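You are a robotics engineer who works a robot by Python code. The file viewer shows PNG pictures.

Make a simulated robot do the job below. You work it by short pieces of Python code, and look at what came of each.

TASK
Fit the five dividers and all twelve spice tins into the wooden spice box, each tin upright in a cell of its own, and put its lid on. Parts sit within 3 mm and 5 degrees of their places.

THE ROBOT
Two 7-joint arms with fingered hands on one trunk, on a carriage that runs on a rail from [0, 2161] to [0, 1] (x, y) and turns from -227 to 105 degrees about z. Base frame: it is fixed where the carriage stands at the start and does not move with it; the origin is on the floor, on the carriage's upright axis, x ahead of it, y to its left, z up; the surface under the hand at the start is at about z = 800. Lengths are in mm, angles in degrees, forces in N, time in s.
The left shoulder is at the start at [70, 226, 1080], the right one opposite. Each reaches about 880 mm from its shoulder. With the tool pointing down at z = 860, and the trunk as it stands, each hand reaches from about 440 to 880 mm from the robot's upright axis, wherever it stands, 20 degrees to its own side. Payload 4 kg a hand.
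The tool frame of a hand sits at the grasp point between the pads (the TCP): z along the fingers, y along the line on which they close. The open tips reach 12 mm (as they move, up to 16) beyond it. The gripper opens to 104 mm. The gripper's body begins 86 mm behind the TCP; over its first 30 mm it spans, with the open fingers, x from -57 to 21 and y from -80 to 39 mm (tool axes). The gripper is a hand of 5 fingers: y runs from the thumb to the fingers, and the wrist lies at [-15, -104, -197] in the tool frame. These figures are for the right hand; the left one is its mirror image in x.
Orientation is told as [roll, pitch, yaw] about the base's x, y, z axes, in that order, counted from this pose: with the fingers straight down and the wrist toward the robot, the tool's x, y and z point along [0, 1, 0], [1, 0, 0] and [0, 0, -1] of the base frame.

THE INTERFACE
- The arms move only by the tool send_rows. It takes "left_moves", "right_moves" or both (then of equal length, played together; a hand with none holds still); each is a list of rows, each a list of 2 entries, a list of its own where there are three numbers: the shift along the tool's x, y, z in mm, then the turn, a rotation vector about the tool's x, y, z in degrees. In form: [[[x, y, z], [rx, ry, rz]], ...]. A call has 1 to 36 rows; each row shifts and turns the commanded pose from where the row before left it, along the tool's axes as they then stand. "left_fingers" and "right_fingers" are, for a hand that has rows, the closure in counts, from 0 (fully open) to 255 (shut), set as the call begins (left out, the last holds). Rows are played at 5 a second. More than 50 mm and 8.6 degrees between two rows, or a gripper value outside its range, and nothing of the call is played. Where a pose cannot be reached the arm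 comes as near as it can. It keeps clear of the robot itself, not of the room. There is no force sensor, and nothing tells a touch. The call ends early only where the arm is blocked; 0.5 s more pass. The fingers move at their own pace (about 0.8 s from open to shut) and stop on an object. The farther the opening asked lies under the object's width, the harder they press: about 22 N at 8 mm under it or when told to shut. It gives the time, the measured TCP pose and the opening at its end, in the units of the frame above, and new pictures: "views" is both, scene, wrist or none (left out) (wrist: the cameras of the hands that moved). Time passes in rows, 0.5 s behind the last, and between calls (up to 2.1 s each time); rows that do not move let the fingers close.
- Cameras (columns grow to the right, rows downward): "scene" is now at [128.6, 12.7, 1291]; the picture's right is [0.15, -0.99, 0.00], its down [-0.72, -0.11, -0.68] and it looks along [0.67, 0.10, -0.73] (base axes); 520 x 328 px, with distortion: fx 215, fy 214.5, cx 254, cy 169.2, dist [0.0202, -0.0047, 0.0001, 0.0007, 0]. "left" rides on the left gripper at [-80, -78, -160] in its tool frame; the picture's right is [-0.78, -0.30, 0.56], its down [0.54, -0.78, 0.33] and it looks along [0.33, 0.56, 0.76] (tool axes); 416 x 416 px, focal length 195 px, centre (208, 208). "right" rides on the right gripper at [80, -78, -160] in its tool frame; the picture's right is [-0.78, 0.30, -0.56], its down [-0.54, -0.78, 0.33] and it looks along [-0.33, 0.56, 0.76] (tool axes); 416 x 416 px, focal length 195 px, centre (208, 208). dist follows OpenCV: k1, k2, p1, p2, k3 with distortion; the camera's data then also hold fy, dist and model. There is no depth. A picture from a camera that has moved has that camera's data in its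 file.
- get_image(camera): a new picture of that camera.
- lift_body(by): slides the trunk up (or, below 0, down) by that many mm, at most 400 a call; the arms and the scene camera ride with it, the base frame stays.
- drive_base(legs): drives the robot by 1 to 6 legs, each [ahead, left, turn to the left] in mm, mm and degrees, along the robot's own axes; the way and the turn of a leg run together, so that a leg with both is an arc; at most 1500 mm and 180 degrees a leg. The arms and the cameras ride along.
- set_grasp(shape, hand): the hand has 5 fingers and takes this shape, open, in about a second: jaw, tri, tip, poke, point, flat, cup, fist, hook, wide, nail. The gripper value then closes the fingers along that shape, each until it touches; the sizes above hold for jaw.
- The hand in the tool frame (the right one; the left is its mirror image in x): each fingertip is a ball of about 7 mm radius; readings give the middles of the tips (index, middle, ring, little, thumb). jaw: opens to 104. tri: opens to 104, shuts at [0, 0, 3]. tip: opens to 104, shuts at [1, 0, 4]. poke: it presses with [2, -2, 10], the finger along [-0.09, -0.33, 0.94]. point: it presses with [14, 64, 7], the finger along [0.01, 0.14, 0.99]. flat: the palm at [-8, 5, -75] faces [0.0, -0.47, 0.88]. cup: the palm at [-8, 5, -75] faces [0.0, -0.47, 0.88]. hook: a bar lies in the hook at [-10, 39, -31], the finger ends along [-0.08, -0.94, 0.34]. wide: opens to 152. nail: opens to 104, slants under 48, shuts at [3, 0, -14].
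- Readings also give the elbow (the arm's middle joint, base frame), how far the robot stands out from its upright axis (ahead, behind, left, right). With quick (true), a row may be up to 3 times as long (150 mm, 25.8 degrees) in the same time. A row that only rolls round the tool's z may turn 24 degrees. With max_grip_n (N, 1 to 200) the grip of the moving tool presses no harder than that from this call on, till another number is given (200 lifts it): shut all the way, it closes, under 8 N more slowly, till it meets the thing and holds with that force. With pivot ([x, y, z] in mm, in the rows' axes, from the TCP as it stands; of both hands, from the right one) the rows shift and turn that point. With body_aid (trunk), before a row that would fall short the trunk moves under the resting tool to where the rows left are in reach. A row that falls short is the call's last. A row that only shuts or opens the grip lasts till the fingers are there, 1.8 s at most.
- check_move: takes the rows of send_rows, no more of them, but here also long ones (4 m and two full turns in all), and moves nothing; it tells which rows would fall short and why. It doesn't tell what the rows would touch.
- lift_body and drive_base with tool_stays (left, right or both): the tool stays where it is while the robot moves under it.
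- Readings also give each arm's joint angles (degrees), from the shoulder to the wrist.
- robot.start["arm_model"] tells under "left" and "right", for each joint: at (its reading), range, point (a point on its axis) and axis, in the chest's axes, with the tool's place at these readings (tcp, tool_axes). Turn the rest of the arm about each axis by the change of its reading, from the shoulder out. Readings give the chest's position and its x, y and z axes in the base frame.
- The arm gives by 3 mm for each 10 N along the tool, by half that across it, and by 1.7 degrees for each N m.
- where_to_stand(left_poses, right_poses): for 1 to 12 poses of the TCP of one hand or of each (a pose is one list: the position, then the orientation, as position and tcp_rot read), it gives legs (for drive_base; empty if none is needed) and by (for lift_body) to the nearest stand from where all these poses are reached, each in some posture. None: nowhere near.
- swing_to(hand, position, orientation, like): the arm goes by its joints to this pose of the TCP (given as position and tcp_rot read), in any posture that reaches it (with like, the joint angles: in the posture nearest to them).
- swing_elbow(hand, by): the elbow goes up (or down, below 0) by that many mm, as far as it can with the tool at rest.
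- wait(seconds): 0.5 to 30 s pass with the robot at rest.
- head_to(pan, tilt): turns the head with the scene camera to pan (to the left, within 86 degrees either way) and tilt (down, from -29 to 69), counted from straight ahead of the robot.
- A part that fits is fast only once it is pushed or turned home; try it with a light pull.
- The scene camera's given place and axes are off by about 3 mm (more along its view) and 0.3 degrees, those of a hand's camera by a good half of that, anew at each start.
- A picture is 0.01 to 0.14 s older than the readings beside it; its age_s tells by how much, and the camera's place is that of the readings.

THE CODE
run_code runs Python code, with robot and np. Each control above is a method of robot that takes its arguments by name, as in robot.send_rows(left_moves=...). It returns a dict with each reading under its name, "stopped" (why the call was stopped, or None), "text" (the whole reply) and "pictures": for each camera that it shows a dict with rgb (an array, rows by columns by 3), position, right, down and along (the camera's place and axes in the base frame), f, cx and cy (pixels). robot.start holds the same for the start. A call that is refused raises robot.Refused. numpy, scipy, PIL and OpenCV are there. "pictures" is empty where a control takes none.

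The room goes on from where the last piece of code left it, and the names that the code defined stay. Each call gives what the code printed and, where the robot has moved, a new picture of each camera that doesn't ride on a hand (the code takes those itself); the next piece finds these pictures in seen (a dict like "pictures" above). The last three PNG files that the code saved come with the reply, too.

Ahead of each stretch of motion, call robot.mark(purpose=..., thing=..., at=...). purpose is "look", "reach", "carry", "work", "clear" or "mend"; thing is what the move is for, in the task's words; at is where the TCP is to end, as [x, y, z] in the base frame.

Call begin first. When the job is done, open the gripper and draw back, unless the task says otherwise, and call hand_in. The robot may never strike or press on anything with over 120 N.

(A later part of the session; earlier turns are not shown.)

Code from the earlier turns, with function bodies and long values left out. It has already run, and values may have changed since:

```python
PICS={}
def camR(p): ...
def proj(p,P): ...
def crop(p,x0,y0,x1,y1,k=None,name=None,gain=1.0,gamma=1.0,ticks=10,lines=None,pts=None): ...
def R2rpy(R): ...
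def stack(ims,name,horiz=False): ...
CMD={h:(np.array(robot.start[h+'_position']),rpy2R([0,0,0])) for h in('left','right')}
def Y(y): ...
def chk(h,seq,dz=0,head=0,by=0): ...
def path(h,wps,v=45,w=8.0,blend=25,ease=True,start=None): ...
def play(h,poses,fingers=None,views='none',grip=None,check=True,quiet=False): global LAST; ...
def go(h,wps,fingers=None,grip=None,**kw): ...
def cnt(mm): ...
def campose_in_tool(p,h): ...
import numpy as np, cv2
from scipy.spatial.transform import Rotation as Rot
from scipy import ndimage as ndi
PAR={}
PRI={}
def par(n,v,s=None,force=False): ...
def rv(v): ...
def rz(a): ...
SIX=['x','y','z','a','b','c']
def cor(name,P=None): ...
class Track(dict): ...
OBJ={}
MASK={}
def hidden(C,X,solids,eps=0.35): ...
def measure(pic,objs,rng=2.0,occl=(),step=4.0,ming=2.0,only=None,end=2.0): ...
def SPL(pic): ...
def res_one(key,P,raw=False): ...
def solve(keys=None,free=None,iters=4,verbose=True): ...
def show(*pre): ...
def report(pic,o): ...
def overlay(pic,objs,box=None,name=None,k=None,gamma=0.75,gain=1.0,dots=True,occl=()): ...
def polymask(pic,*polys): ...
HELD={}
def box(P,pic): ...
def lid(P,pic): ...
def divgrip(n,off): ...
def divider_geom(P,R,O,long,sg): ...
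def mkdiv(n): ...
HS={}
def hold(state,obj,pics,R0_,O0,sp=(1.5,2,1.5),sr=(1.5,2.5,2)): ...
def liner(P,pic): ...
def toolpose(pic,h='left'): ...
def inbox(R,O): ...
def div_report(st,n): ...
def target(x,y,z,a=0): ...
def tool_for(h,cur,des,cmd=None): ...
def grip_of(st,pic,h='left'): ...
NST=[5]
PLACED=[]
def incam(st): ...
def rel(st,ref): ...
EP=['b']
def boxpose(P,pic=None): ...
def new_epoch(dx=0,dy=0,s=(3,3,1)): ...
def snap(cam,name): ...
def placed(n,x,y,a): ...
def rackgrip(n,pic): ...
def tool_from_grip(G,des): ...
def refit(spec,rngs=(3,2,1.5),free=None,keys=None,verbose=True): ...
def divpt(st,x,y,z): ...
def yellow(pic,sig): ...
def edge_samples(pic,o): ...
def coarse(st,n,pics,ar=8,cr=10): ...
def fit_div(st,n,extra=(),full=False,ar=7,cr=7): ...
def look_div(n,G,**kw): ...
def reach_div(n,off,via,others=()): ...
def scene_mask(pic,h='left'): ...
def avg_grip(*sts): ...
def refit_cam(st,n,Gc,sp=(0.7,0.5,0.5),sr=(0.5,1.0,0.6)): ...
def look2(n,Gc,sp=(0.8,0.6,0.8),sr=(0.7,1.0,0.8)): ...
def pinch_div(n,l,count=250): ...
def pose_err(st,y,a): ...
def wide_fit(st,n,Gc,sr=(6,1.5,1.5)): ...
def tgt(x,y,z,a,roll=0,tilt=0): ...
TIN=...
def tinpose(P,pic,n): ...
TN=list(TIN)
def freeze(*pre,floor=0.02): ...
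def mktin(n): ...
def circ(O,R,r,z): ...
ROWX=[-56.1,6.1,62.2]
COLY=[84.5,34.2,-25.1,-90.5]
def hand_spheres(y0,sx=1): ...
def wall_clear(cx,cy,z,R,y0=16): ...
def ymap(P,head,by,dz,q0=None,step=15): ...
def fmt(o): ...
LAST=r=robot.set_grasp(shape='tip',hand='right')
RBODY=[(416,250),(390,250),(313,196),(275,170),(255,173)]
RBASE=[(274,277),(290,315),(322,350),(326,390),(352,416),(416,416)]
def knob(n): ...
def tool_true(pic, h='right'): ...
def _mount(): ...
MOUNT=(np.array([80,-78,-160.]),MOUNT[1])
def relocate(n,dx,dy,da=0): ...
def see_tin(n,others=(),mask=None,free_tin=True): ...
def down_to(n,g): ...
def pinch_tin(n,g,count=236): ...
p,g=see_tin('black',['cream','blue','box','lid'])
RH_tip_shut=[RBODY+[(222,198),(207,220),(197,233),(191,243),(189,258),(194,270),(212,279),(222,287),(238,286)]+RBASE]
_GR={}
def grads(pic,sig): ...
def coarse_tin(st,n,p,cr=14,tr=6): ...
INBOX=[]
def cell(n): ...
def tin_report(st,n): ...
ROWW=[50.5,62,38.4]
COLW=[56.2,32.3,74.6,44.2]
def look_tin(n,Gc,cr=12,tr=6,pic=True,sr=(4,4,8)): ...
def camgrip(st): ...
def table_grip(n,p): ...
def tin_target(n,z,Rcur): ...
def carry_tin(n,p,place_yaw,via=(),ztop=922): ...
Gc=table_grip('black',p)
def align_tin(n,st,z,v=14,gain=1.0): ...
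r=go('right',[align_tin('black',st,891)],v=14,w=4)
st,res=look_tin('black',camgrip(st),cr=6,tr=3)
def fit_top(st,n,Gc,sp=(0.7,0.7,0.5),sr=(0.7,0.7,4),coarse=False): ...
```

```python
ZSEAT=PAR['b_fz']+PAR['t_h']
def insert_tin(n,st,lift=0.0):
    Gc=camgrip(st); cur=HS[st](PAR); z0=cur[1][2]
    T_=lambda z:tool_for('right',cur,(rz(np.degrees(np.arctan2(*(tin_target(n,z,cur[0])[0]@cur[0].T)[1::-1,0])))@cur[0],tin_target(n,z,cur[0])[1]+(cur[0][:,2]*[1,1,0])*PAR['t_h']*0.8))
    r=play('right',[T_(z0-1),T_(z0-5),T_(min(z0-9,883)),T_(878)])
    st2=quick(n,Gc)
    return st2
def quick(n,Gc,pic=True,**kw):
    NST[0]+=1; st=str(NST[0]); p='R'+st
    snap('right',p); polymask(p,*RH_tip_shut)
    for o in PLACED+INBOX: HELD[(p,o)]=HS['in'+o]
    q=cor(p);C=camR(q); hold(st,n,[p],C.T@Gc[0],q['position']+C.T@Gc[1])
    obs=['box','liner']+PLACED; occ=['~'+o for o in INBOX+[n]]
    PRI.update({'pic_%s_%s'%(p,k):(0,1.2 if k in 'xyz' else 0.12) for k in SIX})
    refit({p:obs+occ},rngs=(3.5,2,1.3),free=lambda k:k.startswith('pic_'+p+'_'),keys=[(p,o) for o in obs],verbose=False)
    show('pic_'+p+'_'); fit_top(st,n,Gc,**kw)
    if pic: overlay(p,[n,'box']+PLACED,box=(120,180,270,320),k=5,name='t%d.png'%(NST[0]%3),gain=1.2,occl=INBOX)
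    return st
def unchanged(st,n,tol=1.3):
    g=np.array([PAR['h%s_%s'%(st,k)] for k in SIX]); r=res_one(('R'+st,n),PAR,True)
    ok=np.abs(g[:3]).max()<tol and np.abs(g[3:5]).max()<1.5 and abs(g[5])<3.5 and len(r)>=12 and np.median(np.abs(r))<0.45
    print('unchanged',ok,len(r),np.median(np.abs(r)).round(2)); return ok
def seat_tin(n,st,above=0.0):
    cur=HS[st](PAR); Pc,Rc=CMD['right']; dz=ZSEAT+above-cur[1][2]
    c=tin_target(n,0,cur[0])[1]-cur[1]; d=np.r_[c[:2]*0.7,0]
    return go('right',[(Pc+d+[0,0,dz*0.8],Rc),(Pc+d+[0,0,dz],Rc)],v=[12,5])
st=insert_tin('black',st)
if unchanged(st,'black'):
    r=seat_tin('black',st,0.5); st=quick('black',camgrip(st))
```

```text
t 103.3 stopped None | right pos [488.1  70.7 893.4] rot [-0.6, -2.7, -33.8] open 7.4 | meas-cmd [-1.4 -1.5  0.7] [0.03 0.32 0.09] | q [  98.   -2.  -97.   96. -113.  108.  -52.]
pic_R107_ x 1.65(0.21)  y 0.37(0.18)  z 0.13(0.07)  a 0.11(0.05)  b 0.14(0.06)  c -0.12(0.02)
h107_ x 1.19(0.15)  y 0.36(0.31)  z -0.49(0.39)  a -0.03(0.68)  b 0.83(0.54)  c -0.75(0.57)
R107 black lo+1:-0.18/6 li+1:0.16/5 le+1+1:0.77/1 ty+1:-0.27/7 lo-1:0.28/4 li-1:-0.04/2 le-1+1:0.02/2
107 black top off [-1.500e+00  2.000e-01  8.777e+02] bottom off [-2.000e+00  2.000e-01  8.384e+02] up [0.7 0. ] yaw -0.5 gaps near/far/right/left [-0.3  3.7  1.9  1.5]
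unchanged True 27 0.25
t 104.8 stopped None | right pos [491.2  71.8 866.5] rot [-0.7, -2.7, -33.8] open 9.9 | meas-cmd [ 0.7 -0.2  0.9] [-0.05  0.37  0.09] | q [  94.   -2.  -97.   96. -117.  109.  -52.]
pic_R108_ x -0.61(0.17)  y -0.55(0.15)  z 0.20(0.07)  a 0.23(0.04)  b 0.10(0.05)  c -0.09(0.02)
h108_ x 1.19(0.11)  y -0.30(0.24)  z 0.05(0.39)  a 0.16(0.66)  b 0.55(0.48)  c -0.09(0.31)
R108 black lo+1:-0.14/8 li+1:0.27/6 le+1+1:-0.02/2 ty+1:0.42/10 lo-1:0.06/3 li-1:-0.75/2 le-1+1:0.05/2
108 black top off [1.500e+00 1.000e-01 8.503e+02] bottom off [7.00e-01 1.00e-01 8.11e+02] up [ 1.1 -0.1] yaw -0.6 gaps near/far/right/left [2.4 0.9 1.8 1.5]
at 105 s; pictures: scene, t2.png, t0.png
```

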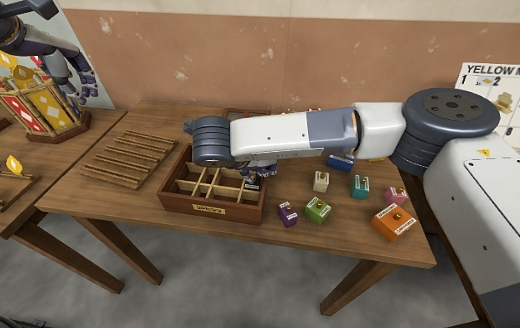

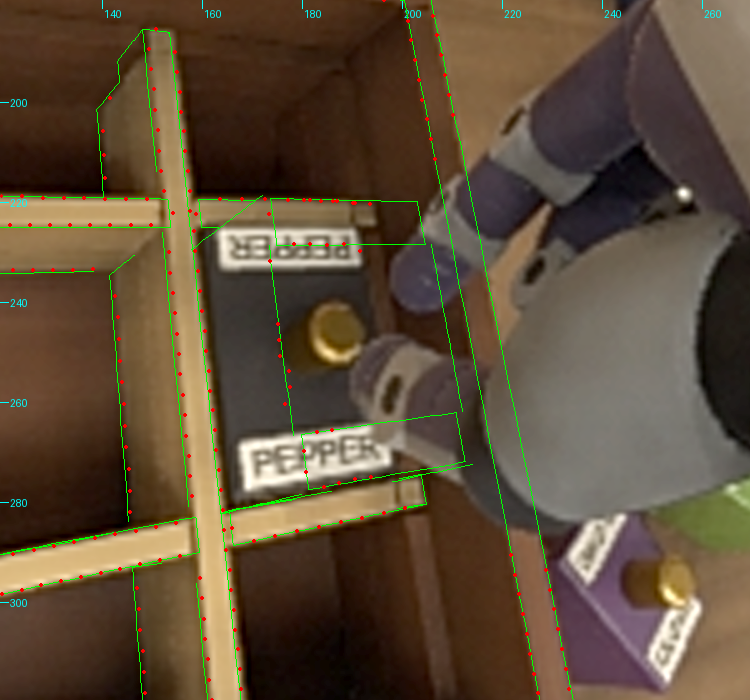

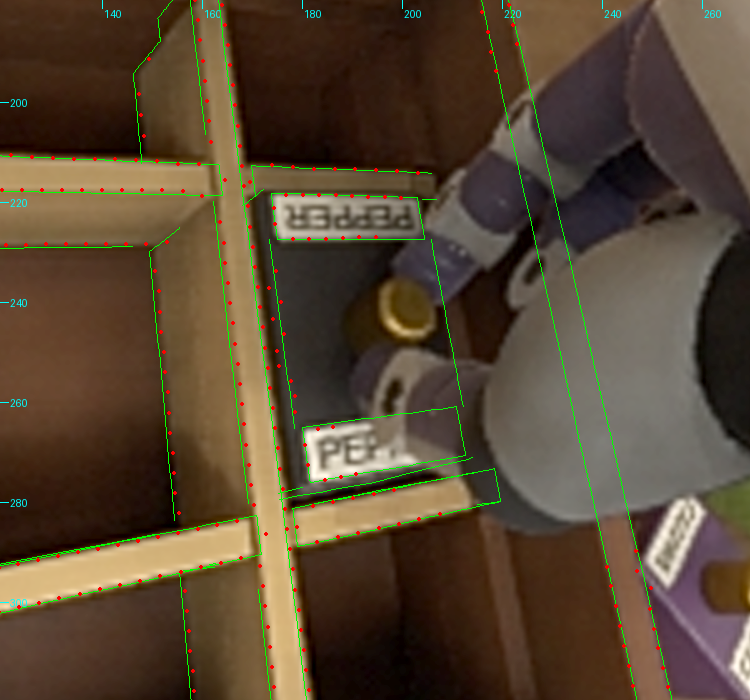

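```python
def in_tool(Gc): return MOUNT[0]+MOUNT[1].T@Gc[1], np.degrees((MOUNT[1].T@Gc[0])[:2,2])
for s_ in('105','106','108'): print(s_,[x.round(2) for x in in_tool(camgrip(s_))])
print('103',in_tool(table_grip('black','R103')))
ims=[]
for p_,s_ in(('R103',None),('R104',None),('R105','105'),('R106','106'),('R108','108')):
    Gc_=camgrip(s_) if s_ else table_grip('black',p_); q=cor(p_); C=camR(q); R=C.T@Gc_[0]; O=q['position']+C.T@Gc_[1]
    ims.append(crop(q,180,220,222,275,k=8,gamma=0.65,gain=1.3,lines=[circ(O,R,6.2,0),circ(O,R,6.2,14.5)] if p_!='R104' else None))
stack([stack(ims[:3],None,True),stack(ims[3:]+[crop(PICS['R107'],170,220,222,275,k=8,gamma=0.65,gain=1.3)],None,True)],'a.png')
print(LAST['right_fingertips'],PICS['R107']['read']['right_fingertips'])
```

```text
105 [array([ 1.57, -1.97, 13.69]), array([-0.23,  2.86])]
106 [array([ 2.06, -1.94, 13.73]), array([-0.24,  2.4 ])]
108 [array([ 3.36,  0.02, 14.26]), array([0.38, 3.63])]
103 (array([-0.22129759, -1.00984408, 12.58014262]), array([0.30742791, 0.00833406]))
[[0.8, 11.1, 4.1], [-8.8, -3.2, -47.5], [-24.2, -6.9, -56.5], [-37.6, -8.3, -61.3], [-0.5, -13.3, 2.1]] [[0.5, 10.3, 3.9], [-9.0, -3.1, -47.7], [-24.2, -6.9, -56.5], [-37.6, -8.3, -61.3], [0.9, -11.7, 3.3]]
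at 105 s; pictures: a.png
```

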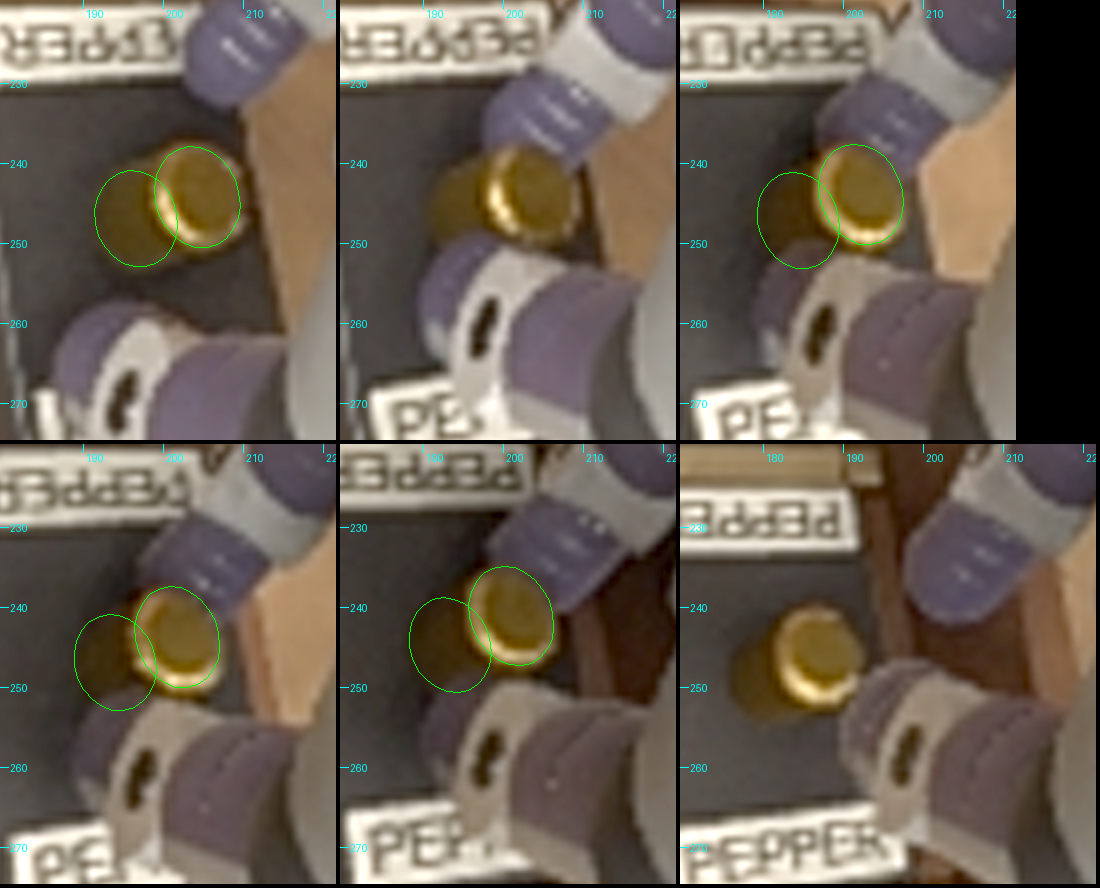

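```python
def tin_placed(n,st):
    R,O=inbox(*HS[st](PAR)); a=np.degrees(np.arctan2(R[1,0],R[0,0])); a=180*round(a/180); cx,cy=cell(n)
    for k,v,s in (('x',cx,1.5),('y',cy,1.5),('z',0,1.0),('a',a,2)): par('in%s_%s'%(n,k),v,s,force=True)
    def f(P,pic=None):
        Rb,Ob=boxpose(P,pic); g=lambda k:P['in%s_%s'%(n,k)]
        return Rb@rz(g('a')),Ob+Rb@np.array([g('x'),g('y'),P['b_fz']+P['t_h']+g('z')])
    HS['in'+n]=f; INBOX.append(n); LEFT.remove(n)
LEFT=list(TN)
def release(n,st,op=20):
    tin_placed(n,st); Pc,Rc=CMD['right']
    robot.mark(purpose='clear',thing=n+' spice tin',at=[float(Pc[0]),float(Pc[1]),915.])
    return play('right',[(Pc,Rc)]*2,fingers=cnt(op))
def pick_yaw(n,place_yaw):
    d=(PAR[EP[-1]+'_a']-PAR[n+'_a']+90)%180-90
    return place_yaw-d
def approach(n,yaw,via=(),z=882,op=28,dx=0):
    K=knob(n); Pc,Rc=CMD['right']
    robot.mark(purpose='reach',thing=n+' spice tin',at=[float(K[0]),float(K[1]),851.])
    up=[(Pc+[0,0,28],Rc),(Pc+[0,0,48],Rc)]
    poses=path('right',up+[(np.array(w[:3],float),Y(w[3])) for w in via]+[(np.r_[K[:2],z+24],Y(yaw)),(np.r_[K[:2],z],Y(yaw))],v=[22,35]+[45]*len(via)+[45,24])
    return poses
def near_tins(n,m=4):
    o=sorted([k for k in LEFT if k!=n],key=lambda k:np.linalg.norm(knob(k)-knob(n))); return o[:m]
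r=release('black',st,21)
yw=pick_yaw('green',-45); print(yw)
poses=approach('green',yw)
r=play('right',poses)
p,g=see_tin('green',near_tins('green')+['box'])
overlay(p,['green']+near_tins('green')+['box'],name='a.png')
```

```text
t 106.1 stopped None | right pos [490.8  71.7 866.1] rot [-0.7, -2.7, -33.8] open 21.2 | meas-cmd [ 0.3 -0.3  0.5] [-0.05  0.37  0.09] | q [  94.   -2.  -97.   96. -117.  108.  -52.]
11.197665525713823
t 108.5 stopped None | right pos [441.1 -94.8 885.2] rot [0.0, 0.1, 11.2] open 21.0 | meas-cmd [-2.1 -0.8  3.2] [-0.02  0.1   0.  ] | q [ 103.   44. -102.  135. -123.   76.  -94.]
R109 knob base in tool [ 0.9   1.72 45.66]
green_ x 442.94(0.14)  y -93.84(0.12)  a 54.85(0.39)  A 46.50(0.17)  B 41.29(0.31)
pic_R109_ x -0.40(0.14)  y 0.60(0.16)  z 0.36(0.15)  a 0.01(0.03)  b 0.00(0.05)  c -0.06(0.02)
R109 green lo+1:-0.20/6 li+1:0.36/6 le+1+1:-1.18/1 le+1-1:0.05/1 ty+1:-0.23/4 by+1:0.51/8 v+1+1:0.15/2 lo-1:0.64/2 li-1:-0.16/3 le-1+1:1.16/1 ty-1:-0.07/4 v-1+1:-0.03/2
at 109 s; pictures: scene, a.png
```

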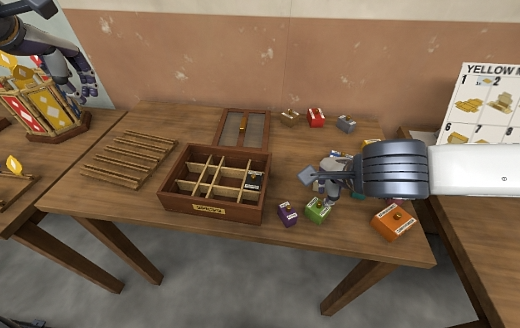

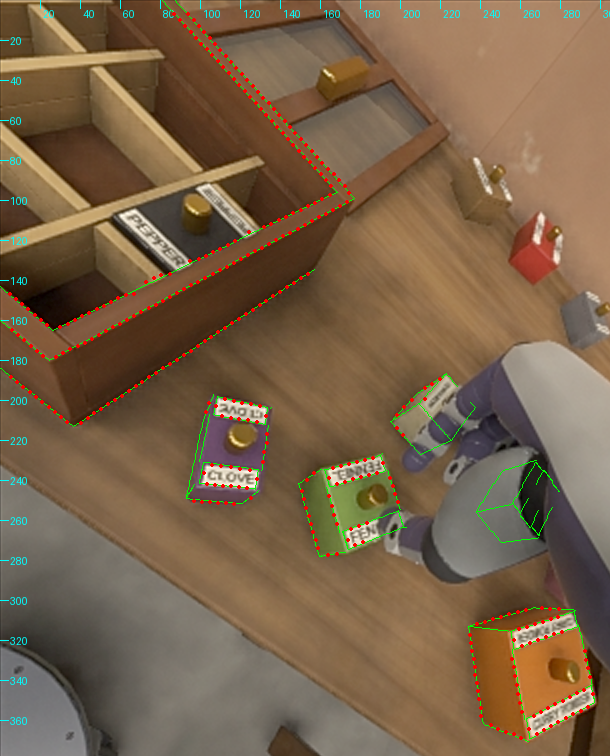

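```python
for n in TN:
    par(n+'_A',[46.5,58.3,34.4][TIN[n][5]],0.1,True); par(n+'_B',[52.3,28.5,70.7,40.3][TIN[n][6]],0.1,True)
GZ=11.3
def fit_seen(n,p,others):
    obs=[n]+list(others)
    for k in 'xya': PRI[n+'_'+k]=(PAR[n+'_'+k],1.5)
    refit({p:obs},rngs=(2,1.3),keys=[(p,o) for o in obs],free=lambda k:k.startswith('pic_'+p+'_') or k in(n+'_x',n+'_y',n+'_a'),verbose=False)
    Pt,Rt=tool_true(p); g=Rt.T@(knob(n)-Pt); print(g.round(2)); show(n+'_'); report(p,n); return g
g=fit_seen('green',p,near_tins('green')+['box'])
def grab(n,g,others):
    Pc,Rc=CMD['right']; d=Rc@np.array([g[0]-0.3,g[1]+0.5,0]); dz=Rc[:,2]*(g[2]-GZ-0.5)
    r=go('right',[(Pc+d+dz*0.45,Rc),(Pc+d+dz,Rc)],v=[18,11])
    p,g=see_tin(n,others)
    rr=res_one((p,n),PAR,True)
    if np.abs(g[:2]).max()>3 or len(rr)<15 or np.median(np.abs(rr))>0.45:
        overlay(p,[n],box=(100,150,300,330),k=5,name='a.png'); print('NOT THERE'); return None
    Pc,Rc=CMD['right']; d=Rc@np.array([g[0]-0.3,g[1]+0.5,np.clip(g[2]-GZ,-2,2.5)])
    rows=[(Pc+d,Rc)] if np.linalg.norm(d)>1.0 else []
    if rows and np.linalg.norm(d)>1.6: r=play('right',rows)
    r=play('right',[(Pc+d if rows else Pc,Rc)]*2,fingers=255,grip=15); print(r['right_fingertips'])
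    NST[0]+=1; st=str(NST[0]); p2='R'+st; snap('right',p2); polymask(p2,*RH_tip_shut)
    for o in PLACED+INBOX: HELD[(p2,o)]=HS['in'+o]
    refit({p2:others},rngs=(2.5,1.3),keys=[(p2,o) for o in others],free=lambda k:k.startswith('pic_'+p2+'_'),verbose=False)
    R,O=tinpose(PAR,p,n); hold(st,n,[p2],R,O,sp=(1.5,1.5,0.3),sr=(1,1,5))
    for rng in(3,2,1.3):
        measure(p2,[n],rng=rng,ming=1.5,step=3,end=1.5); solve(keys=[(p2,n)],free=lambda k:k.startswith('h'+st+'_'),verbose=False)
    show('h'+st+'_'); print('in tool',[x.round(1) for x in in_tool(camgrip(st))])
    stack([overlay(p,[n],box=(140,190,260,300),k=6),overlay(p2,[n],box=(140,190,260,300),k=6)],'a.png',True)
    return st
st=grab('green',g,near_tins('green')+['box'])
```

```text
[ 0.6   1.93 45.67]
green_ x 443.15(0.14)  y -94.13(0.12)  a 54.75(0.39)  A 46.50(0.17)  B 40.30(0.31)
R109 green lo+1:-0.14/5 li+1:0.39/6 le+1+1:-0.44/1 le+1-1:-0.03/1 ty+1:-0.96/4 by+1:-0.15/8 v+1+1:-0.22/2 lo-1:0.68/2 li-1:-0.11/3 le-1+1:0.44/1 ty-1:0.03/4 v-1+1:0.11/2
t 109.7 stopped None | right pos [444.1 -93.3 851.9] rot [0.2, 0.0, 11.1] open 21.2 | meas-cmd [-1.4 -0.   3.8] [ 0.2   0.04 -0.1 ] | q [  98.   43. -105.  134. -130.   75.  -92.]
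R110 knob base in tool [-0.75 -1.13 13.29]
green_ x 443.28(0.14)  y -94.09(0.12)  a 54.26(0.36)  A 46.50(0.17)  B 40.30(0.31)
pic_R110_ x 0.00(0.11)  y -0.17(0.14)  z -0.24(0.13)  a 0.05(0.03)  b -0.08(0.04)  c -0.02(0.02)
R110 green lo+1:-0.21/5 li+1:0.64/5 le+1+1:-0.05/1 ty+1:0.15/5 by+1:-0.40/9 v+1+1:-0.43/3 li-1:0.02/1 ty-1:0.23/3 v-1+1:0.14/3
t 110.4 stopped None | right pos [443.9 -93.6 851.8] rot [0.2, -0.1, 11.2] open 22.2 | meas-cmd [-1.2  0.8  5.7] [ 0.22 -0.06  0.  ] | q [  98.   43. -105.  134. -130.   75.  -92.]
t 111.4 stopped None | right pos [447.  -93.1 852.7] rot [0.2, -0.9, 11.1] open 8.8 | meas-cmd [1.9 1.3 6.6] [ 0.37 -0.84 -0.1 ] | q [  98.   43. -105.  135. -131.   75.  -92.]
[[-0.5, 13.2, 5.4], [-8.8, -3.2, -47.5], [-24.2, -6.9, -56.5], [-37.6, -8.3, -61.3], [-0.7, -17.9, 3.4]]
h111_ x -0.10(0.09)  y -0.22(0.16)  z -0.05(0.27)  a 0.74(0.39)  b -0.33(0.46)  c 0.53(0.37)
in tool [array([-0.3, -3.6, 13.2]), array([-0.2,  1.1])]
at 111 s; pictures: scene, a.png
```

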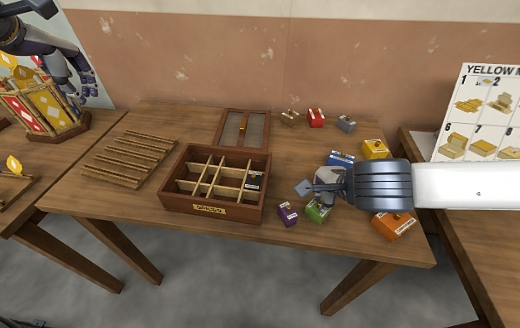

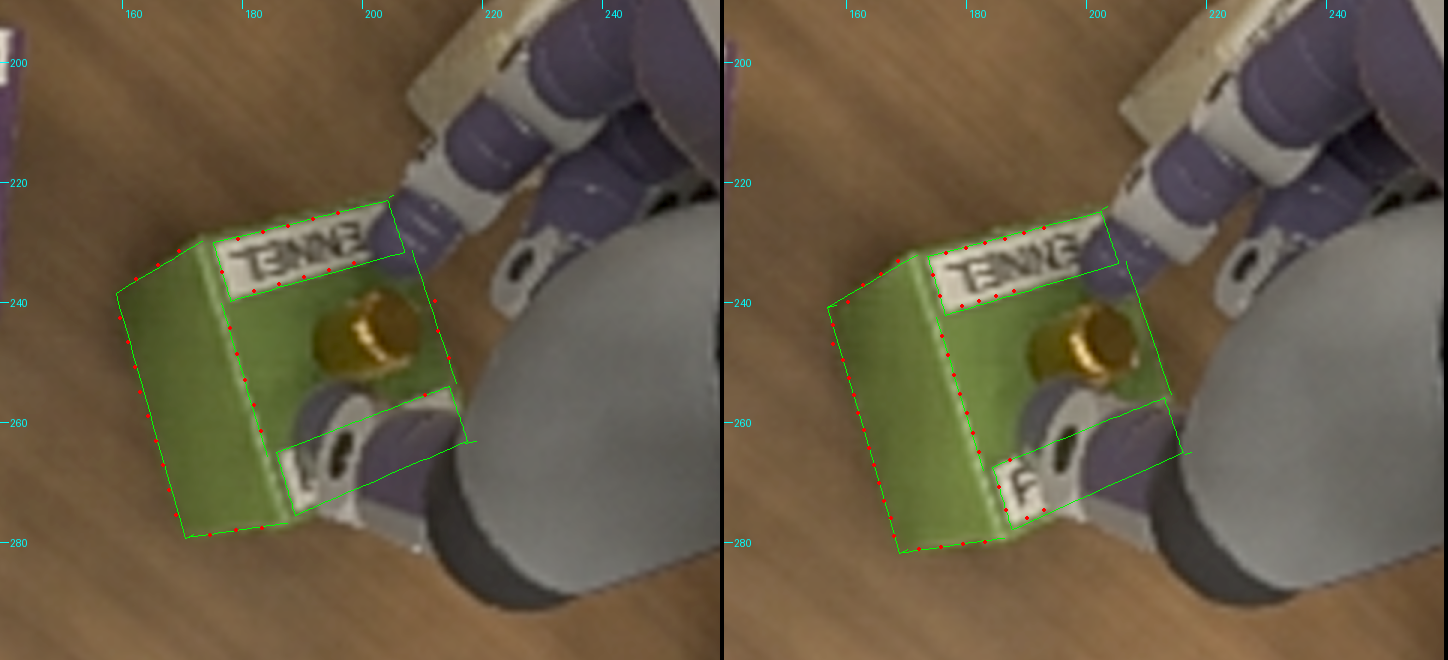

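```python
GZ=14.0
Pc,Rc=CMD['right']
robot.mark(purpose='mend',thing='green spice tin',at=[443.,-94.,853.])
r=play('right',[(Pc+[0,0,4.0],Rc)]*2); print(r['right_fingertips'])
def see_grip(n,p,others):
    NST[0]+=1; st=str(NST[0]); p2='R'+st; snap('right',p2); polymask(p2,*RH_tip_shut)
    for o in PLACED+INBOX: HELD[(p2,o)]=HS['in'+o]
    refit({p2:others},rngs=(2.5,1.3),keys=[(p2,o) for o in others],free=lambda k:k.startswith('pic_'+p2+'_'),verbose=False)
    R,O=tinpose(PAR,p,n); hold(st,n,[p2],R,O,sp=(1.5,1.5,0.3),sr=(1,1,5))
    for rng in(3,2,1.3):
        measure(p2,[n],rng=rng,ming=1.5,step=3,end=1.5); solve(keys=[(p2,n)],free=lambda k:k.startswith('h'+st+'_'),verbose=False)
    show('h'+st+'_'); print('in tool',[x.round(1) for x in in_tool(camgrip(st))])
    stack([overlay(p2,[n],box=(140,190,260,300),k=6),crop(PICS[p2],170,215,230,280,k=10,gamma=0.7)],'a.png',True)
    return st
st=see_grip('green','R110',near_tins('green')+['box'])
```

```text
t 112.3 stopped None | right pos [445.8 -95.2 852. ] rot [0.1, -0.2, 11.2] open 6.3 | meas-cmd [ 0.7 -0.8  1.9] [ 0.14 -0.18  0.  ] | q [  98.   44. -105.  134. -130.   75.  -92.]
[[1.2, 6.2, 4.3], [-7.5, -2.4, -54.1], [-24.6, -6.1, -61.1], [-36.1, -8.3, -66.9], [0.2, -14.5, 2.8]]
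h112_ x -1.15(0.10)  y 0.55(0.16)  z -0.00(0.28)  a 0.82(0.40)  b 1.18(0.45)  c 0.84(0.38)
in tool [array([ 0.4, -3.1, 12.3]), array([0.6, 1.7])]
at 112 s; pictures: scene, a.png
```

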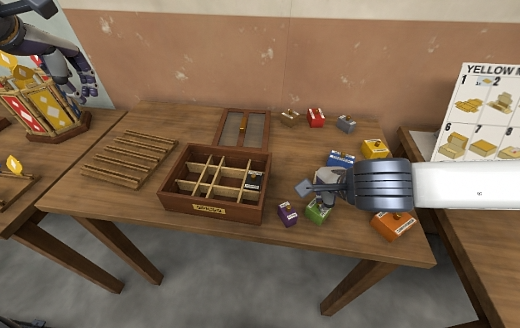

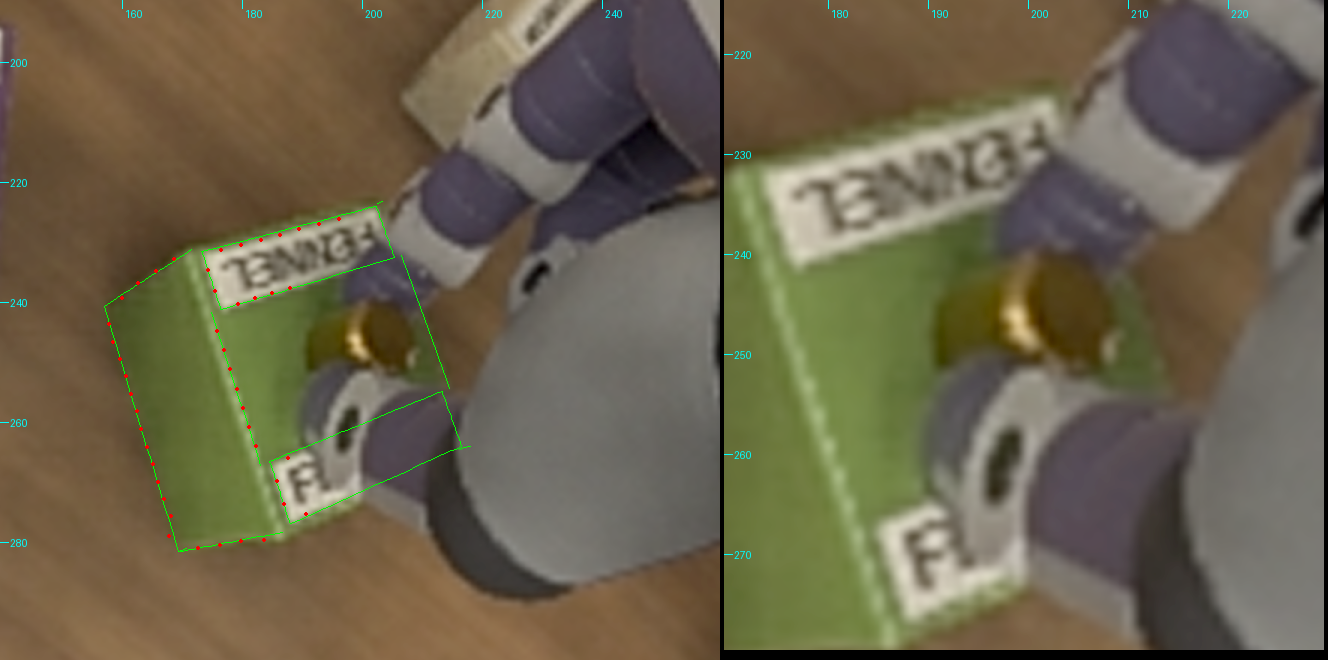

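```python
def carry_tin(n,st,place_yaw,via=(),ztop=903):
    R,O=HS[st](PAR); Pc,Rc=CMD['right']; y0=R2rpy(Rc)[2]
    Rt,Ot=tin_target(n,ztop,rz(place_yaw-y0)@R)
    a=np.degrees(np.arctan2(*(Rt@R.T)[1::-1,0])); dy=place_yaw-y0; a=(a-dy+180)%360-180+dy
    Pt,Rtt=tool_true('R'+st); D=rz(a); Pd=Ot+D@(Pt-O); Rd=D@Rc; print('place pose',Pd.round(1),R2rpy(Rd).round(1))
    robot.mark(purpose='carry',thing=n+' spice tin',at=[float(Pd[0]),float(Pd[1]),864.])
    P1=np.r_[Pc[:2],915]; P2=np.r_[Pd[:2],944]
    mids=[(np.r_[(P1+(P2-P1)*f)[:2],946],rz(a*fa)@Rc) for f,fa in((0.25,0.3),(0.65,0.7))] if not via else [(np.array(w[:3],float),Y(w[3])) for w in via]
    wps=[(np.r_[Pc[:2],Pt[2]+16],Rc),(P1,Rc)]+mids+[(P2,Rd),(Pd,Rd)]
    return go('right',wps,v=[12,32]+[42]*len(mids)+[42,18],w=7.8)
Gc=camgrip(st)
r=carry_tin('green',st,-45); print(r['right_fingertips'])
st,res=look_tin('green',Gc); print('in tool',[x.round(1) for x in in_tool(camgrip(st))])
```

```text
place pose [431.6  74.8 916.5] [  0.    0.  -45.4]
t 115.5 stopped None | right pos [433.   74.  916.4] rot [-0.2, -0.3, -45.4] open 5.8 | meas-cmd [ 1.4 -0.8 -0.1] [-0.35 -0.07  0.04] | q [108.  -5. -99.  99. -94. 108. -34.]
[[0.3, 7.7, 3.6], [-7.7, -2.1, -58.3], [-25.1, -4.3, -65.0], [-36.8, -4.9, -70.3], [0.2, -14.5, 2.8]]
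coarse [65.2  0.   0.   0.   0.   0. ]
h113_ x 0.16(0.11)  y -0.30(0.31)  z -0.48(0.60)  a 0.51(0.28)  b 1.95(0.53)  c -0.43(0.38)
pic_R113_ x 0.55(0.27)  y 2.37(0.23)  z 0.55(0.13)  a 0.13(0.05)  b 0.11(0.07)  c -0.12(0.02)
R113 green lo+1:-0.45/7 li+1:0.20/4 le+1+1:0.02/2 ty+1:-0.19/7 by+1:0.03/13 v+1+1:-0.28/4 lo-1:0.30/1 le-1+1:0.08/2 v-1+1:0.17/4
113 green top off [ 1.00e+00 -1.00e-01  9.03e+02] bottom off [ -1.3   0.9 863.8] up [ 3.4 -1.4] yaw -0.4 gaps near/far/right/left [0.6 3.2 2.7 0.9]
in tool [array([ 0.3, -2.7, 12.8]), array([1.6, 3.4])]
at 115 s; pictures: scene, t2.png
```

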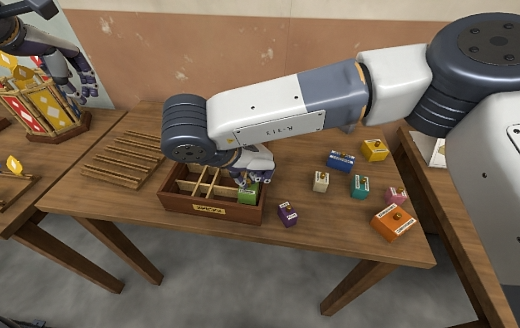

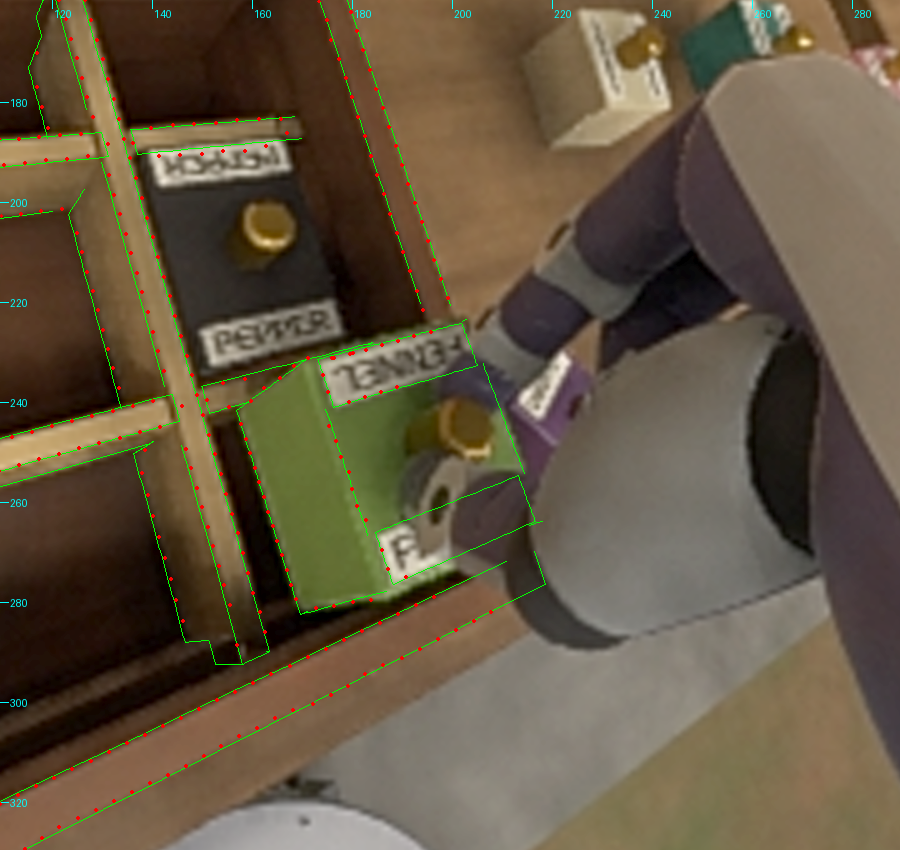

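```python
def gaps_of(st,n):
    import io,contextlib
    with contextlib.redirect_stdout(io.StringIO()): return tin_report(st,n)
r=go('right',[align_tin('green',st,890.5,gain=0.8)],v=10,w=3)
st=quick('green',camgrip(st))
gp,zb,yw=gaps_of(st,'green')
if unchanged(st,'green') and gp.min()>-1.5:
    st=insert_tin('green',st); print(LAST['right_fingertips'])
```

```text
t 116.3 stopped None | right pos [430.8  74.7 902.8] rot [1.0, -2.5, -45.3] open 5.8 | meas-cmd [ 0.4 -0.3 -1.2] [ 0.07  0.21 -0.23] | q [ 108.   -7. -101.  100.  -96.  108.  -32.]
pic_R114_ x 0.39(0.23)  y 0.89(0.21)  z 0.67(0.14)  a 0.13(0.05)  b -0.00(0.06)  c -0.04(0.02)
h114_ x -0.01(0.11)  y -0.18(0.27)  z -0.32(0.43)  a 0.00(0.68)  b 0.67(0.58)  c -0.42(0.37)
R114 green lo+1:-0.33/7 li+1:0.21/4 le+1+1:0.03/2 ty+1:-0.22/7 lo-1:0.18/1 le-1+1:0.05/2
114 green top off [-0.000e+00 -2.000e-01  8.891e+02] bottom off [-1.100e+00  2.000e-01  8.498e+02] up [ 1.6 -0.6] yaw -0.6 gaps near/far/right/left [0.7 2.9 1.9 1.5]
unchanged True 23 0.24
t 117.4 stopped None | right pos [431.   74.2 893.4] rot [1.0, -2.5, -44.7] open 5.9 | meas-cmd [-0.3 -0.7  0.5] [ 0.07  0.21 -0.29] | q [ 103.   -6. -100.  101. -100.  110.  -32.]
pic_R115_ x 0.22(0.22)  y 0.21(0.19)  z 0.62(0.13)  a 0.18(0.05)  b 0.04(0.06)  c 0.04(0.02)
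h115_ x 0.07(0.11)  y -0.08(0.27)  z -0.26(0.42)  a -0.03(0.68)  b 0.48(0.57)  c -0.44(0.37)
R115 green lo+1:-0.28/7 li+1:0.19/4 le+1+1:0.01/2 ty+1:-0.28/7 lo-1:0.14/1 li-1:-0.98/1 le-1+1:0.05/2
115 green top off [ 4.000e-01 -3.000e-01  8.786e+02] bottom off [ -1.    0.  839.4] up [ 2.  -0.5] yaw -0.3 gaps near/far/right/left [0.9 2.9 1.9 1.8]
[[0.3, 7.7, 3.6], [-7.7, -2.1, -58.3], [-25.1, -4.3, -65.0], [-36.8, -4.9, -70.3], [0.1, -15.2, 3.5]]
at 117 s; pictures: scene, t0.png, t1.png
```

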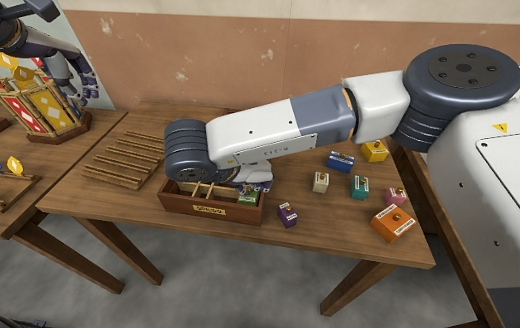

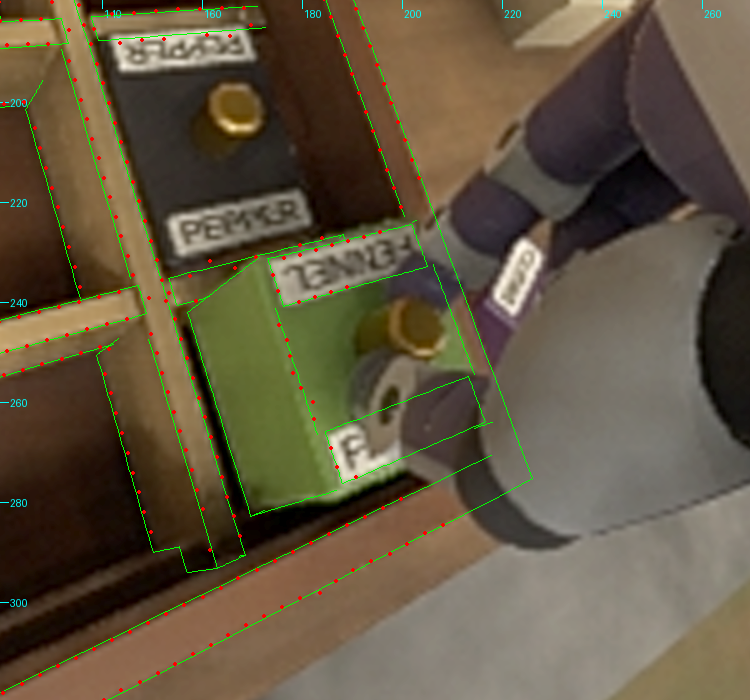

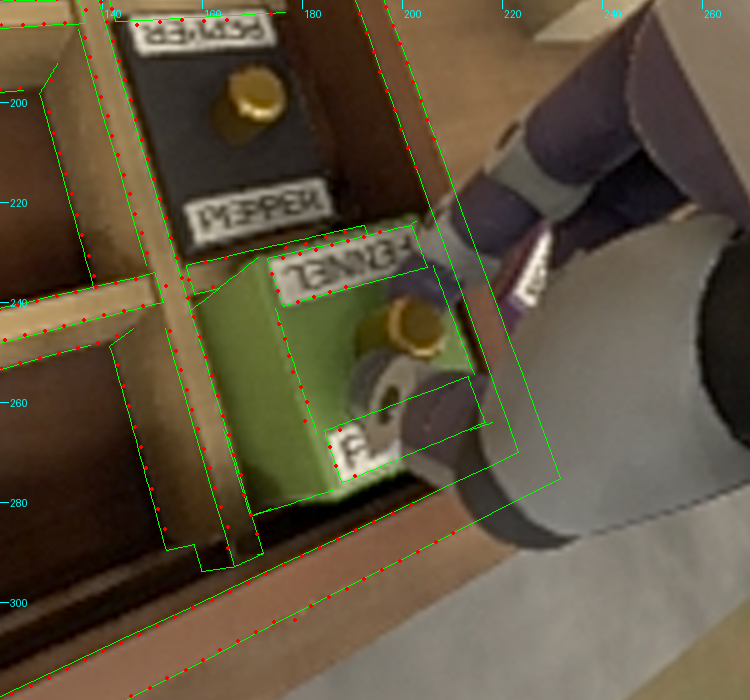

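```python
Gref=camgrip('113')
r=seat_tin('green',st,0.5); st=quick('green',Gref); print(r['right_fingertips'])
crop(PICS['R'+st],110,150,290,330,k=5,gamma=0.7,name='a.png')
```

```text
t 118.9 stopped None | right pos [432.   73.7 866.9] rot [0.9, -2.5, -44.7] open 5.9 | meas-cmd [ 1.  -1.5  2. ] [ 0.    0.28 -0.29] | q [  97.   -7. -100.  100. -106.  112.  -32.]
pic_R116_ x -0.01(0.16)  y 0.56(0.15)  z 0.42(0.10)  a 0.04(0.04)  b -0.01(0.05)  c -0.04(0.02)
h116_ x -0.15(0.12)  y -0.06(0.28)  z -0.23(0.45)  a 0.01(0.68)  b 0.46(0.59)  c -0.99(0.39)
R116 green lo+1:-0.22/7 li+1:0.31/4 le+1+1:0.03/2 ty+1:0.28/7 lo-1:0.53/1 li-1:-0.66/1 le-1+1:0.03/2
116 green top off [  1.3   1.4 851.9] bottom off [4.000e-01 1.800e+00 8.126e+02] up [ 1.3 -0.5] yaw -0.5 gaps near/far/right/left [ 2.3  1.4  3.5 -0. ]
[[0.3, 7.7, 3.6], [-7.7, -2.1, -58.3], [-25.1, -4.3, -65.0], [-36.8, -4.9, -70.3], [0.1, -15.2, 3.5]]
at 119 s; pictures: scene, t2.png, a.png
```

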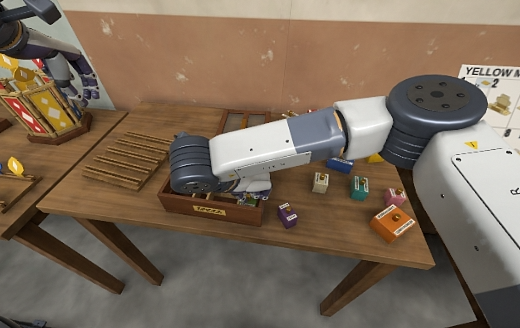

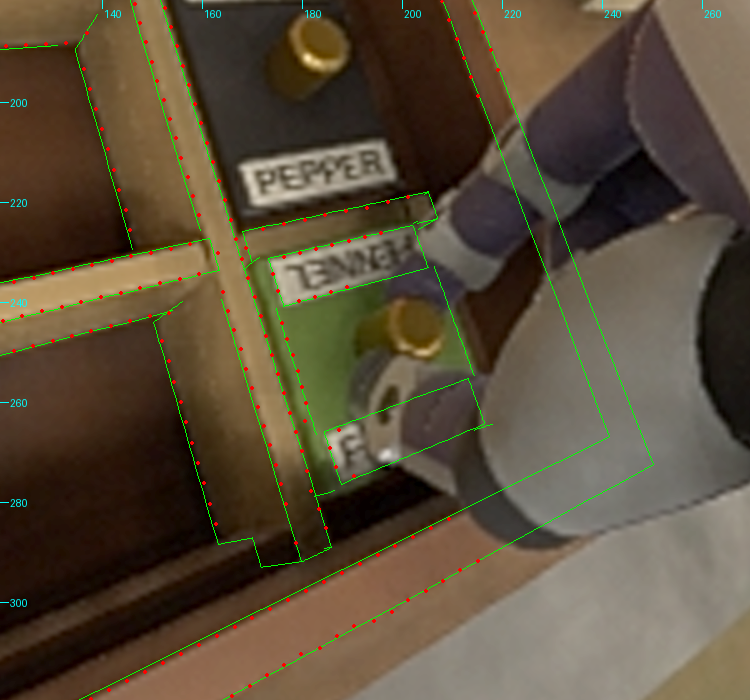

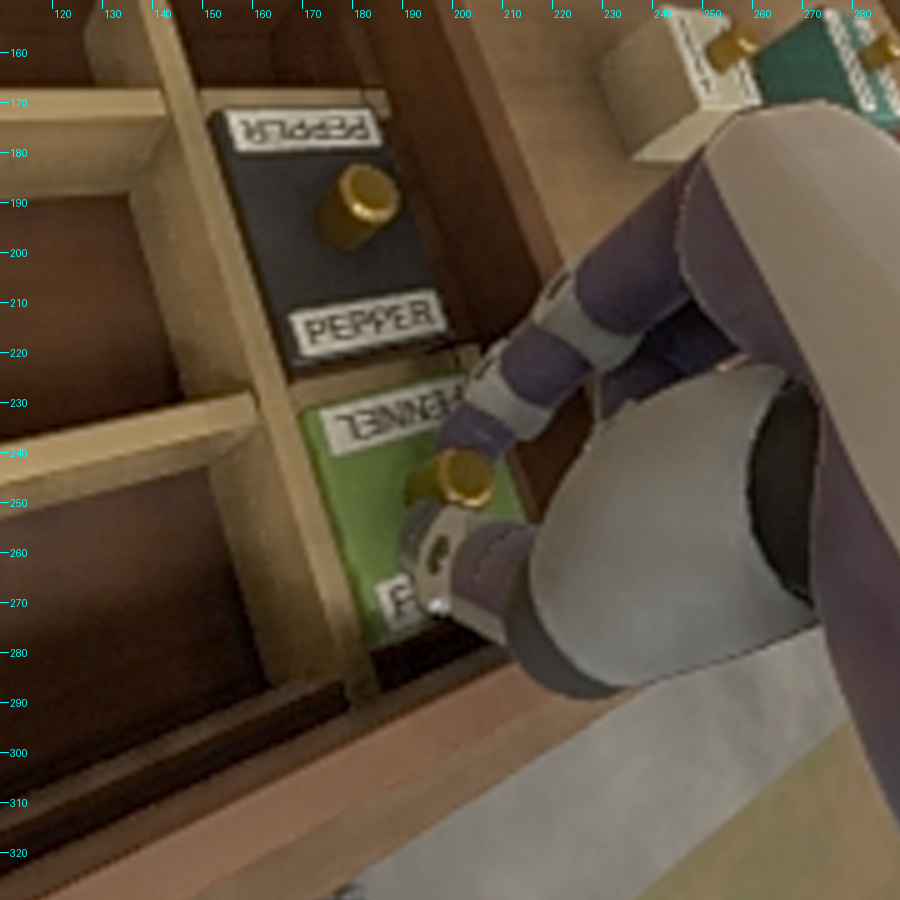

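```python
def grab(n,g,others):
    Pc,Rc=CMD['right']; d=Rc@np.array([g[0]-0.2,g[1]+1.8,0]); dz=Rc[:,2]*(g[2]-GZ-0.3)
    r=go('right',[(Pc+d+dz*0.45,Rc),(Pc+d+dz,Rc)],v=[18,11])
    p,g=see_tin(n,others)
    rr=res_one((p,n),PAR,True)
    if abs(g[0])>3 or abs(g[1]+1.8)>3 or len(rr)<15 or np.median(np.abs(rr))>0.45:
        overlay(p,[n],box=(100,150,300,330),k=5,name='a.png'); print('NOT THERE'); return None
    Pc,Rc=CMD['right']; d=Rc@np.array([g[0]-0.2,0.6*(g[1]+1.8),np.clip(g[2]-GZ,-2,2.5)])
    if np.linalg.norm(d)<0.9: d=d*0
    r=play('right',[(Pc+d,Rc)]*2,fingers=255,grip=15); print(r['right_fingertips'])
    return see_grip(n,p,others)
r=release('green',st,20)
yw=pick_yaw('purple',48)-180; print(yw)
print(chk('right',[(431,75,915,-45),(421,-21,905,yw),(421,-21,853,yw),(421,-21,920,yw),(426,90,946,-25),(433,201,944,48),(433,201,864,48)])['text'].split('right fingertips')[0])
r=play('right',approach('purple',yw))
OT=near_tins('purple',3)+['box']
p,g=see_tin('purple',OT)
overlay(p,['purple']+OT,name='a.png')
```

```text
t 120.5 stopped None | right pos [432.   73.6 867. ] rot [1.0, -2.5, -44.6] open 21.7 | meas-cmd [ 1.  -1.6  2.1] [ 0.07  0.21 -0.19] | q [  97.   -6. -100.  100. -106.  112.  -32.]
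-97.48121896800274
every row is in reach

t 123.2 stopped None | right pos [421.1 -22.7 880.8] rot [0.0, 0.3, -97.3] open 21.6 | meas-cmd [ 0.3 -2.1 -1.2] [ 0.3  -0.04  0.18] | q [ 111.    2. -111.   98.  -67.  105.    6.]
R117 knob base in tool [-2.1  -1.63 42.42]
purple_ x 420.88(0.12)  y -20.24(0.13)  a 33.63(0.37)  A 46.50(0.37)  B 28.50(0.39)
pic_R117_ x 1.52(0.24)  y 0.48(0.11)  z -0.32(0.15)  a -0.04(0.03)  b -0.08(0.05)  c -0.04(0.03)
R117 purple lo+1:-0.50/4 li+1:0.04/4 le+1+1:-0.54/1 le+1-1:0.19/1 bx+1:0.08/4 v+1+1:-0.08/2 v+1-1:-0.02/2 lo-1:0.09/4 le-1-1:0.22/1 ty-1:-0.33/3
at 123 s; pictures: scene, a.png
```

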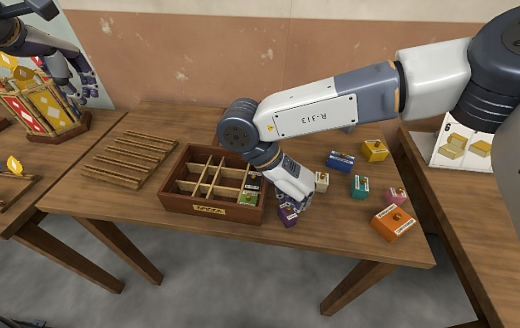

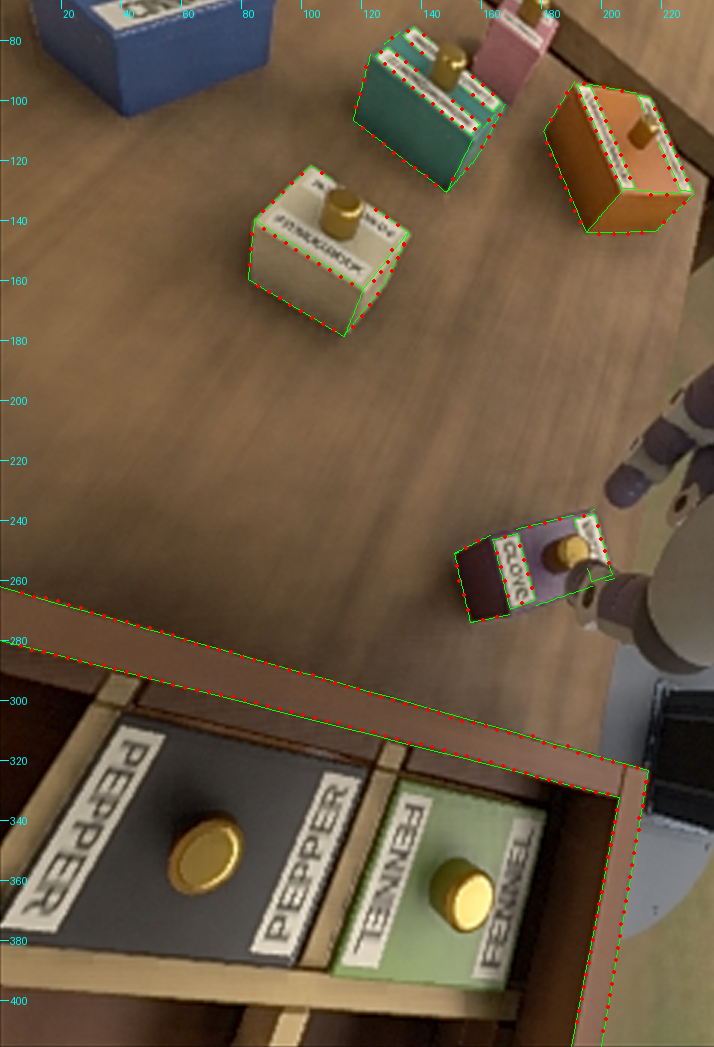

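```python
import inspect
st=grab('purple',g,OT); print(st)
```

```text
t 124.2 stopped None | right pos [418.  -20.7 852.7] rot [0.1, 0.2, -97.3] open 21.6 | meas-cmd [-0.5 -0.3 -1.2] [ 0.19 -0.12  0.18] | q [ 108.    1. -113.   98.  -70.  102.    7.]
R118 knob base in tool [ 0.81 -0.52 13.42]
purple_ x 420.83(0.18)  y -20.69(0.11)  a 35.00(0.27)  A 46.50(0.37)  B 28.50(0.39)
pic_R118_ x 1.74(0.22)  y -0.21(0.11)  z 0.45(0.24)  a 0.01(0.05)  b -0.09(0.05)  c -0.00(0.03)
R118 purple lo+1:-0.50/5 li+1:0.08/4 le+1-1:0.23/1 bx+1:0.09/4 v+1+1:-0.03/3 v+1-1:0.09/3 lo-1:0.32/3 le-1+1:-0.07/1 ty-1:0.20/4
t 125.1 stopped None | right pos [420.1 -22.2 854. ] rot [0.1, 0.2, -97.3] open 10.0 | meas-cmd [ 1.1 -0.9 -0.5] [ 0.19 -0.12  0.18] | q [ 108.    1. -113.   98.  -70.  103.    7.]
[[1.4, 10.5, 4.3], [-9.5, -4.1, -46.6], [-24.4, -7.2, -55.0], [-37.6, -7.9, -62.0], [-0.4, -13.9, 2.7]]
h119_ x -1.24(0.17)  y -0.59(0.16)  z -0.05(0.29)  a 1.27(0.40)  b -0.62(0.36)  c 3.36(0.56)
in tool [array([ 0.2,  0.4, 13.9]), array([0.9, 1.1])]
119
at 125 s; pictures: scene, a.png
```

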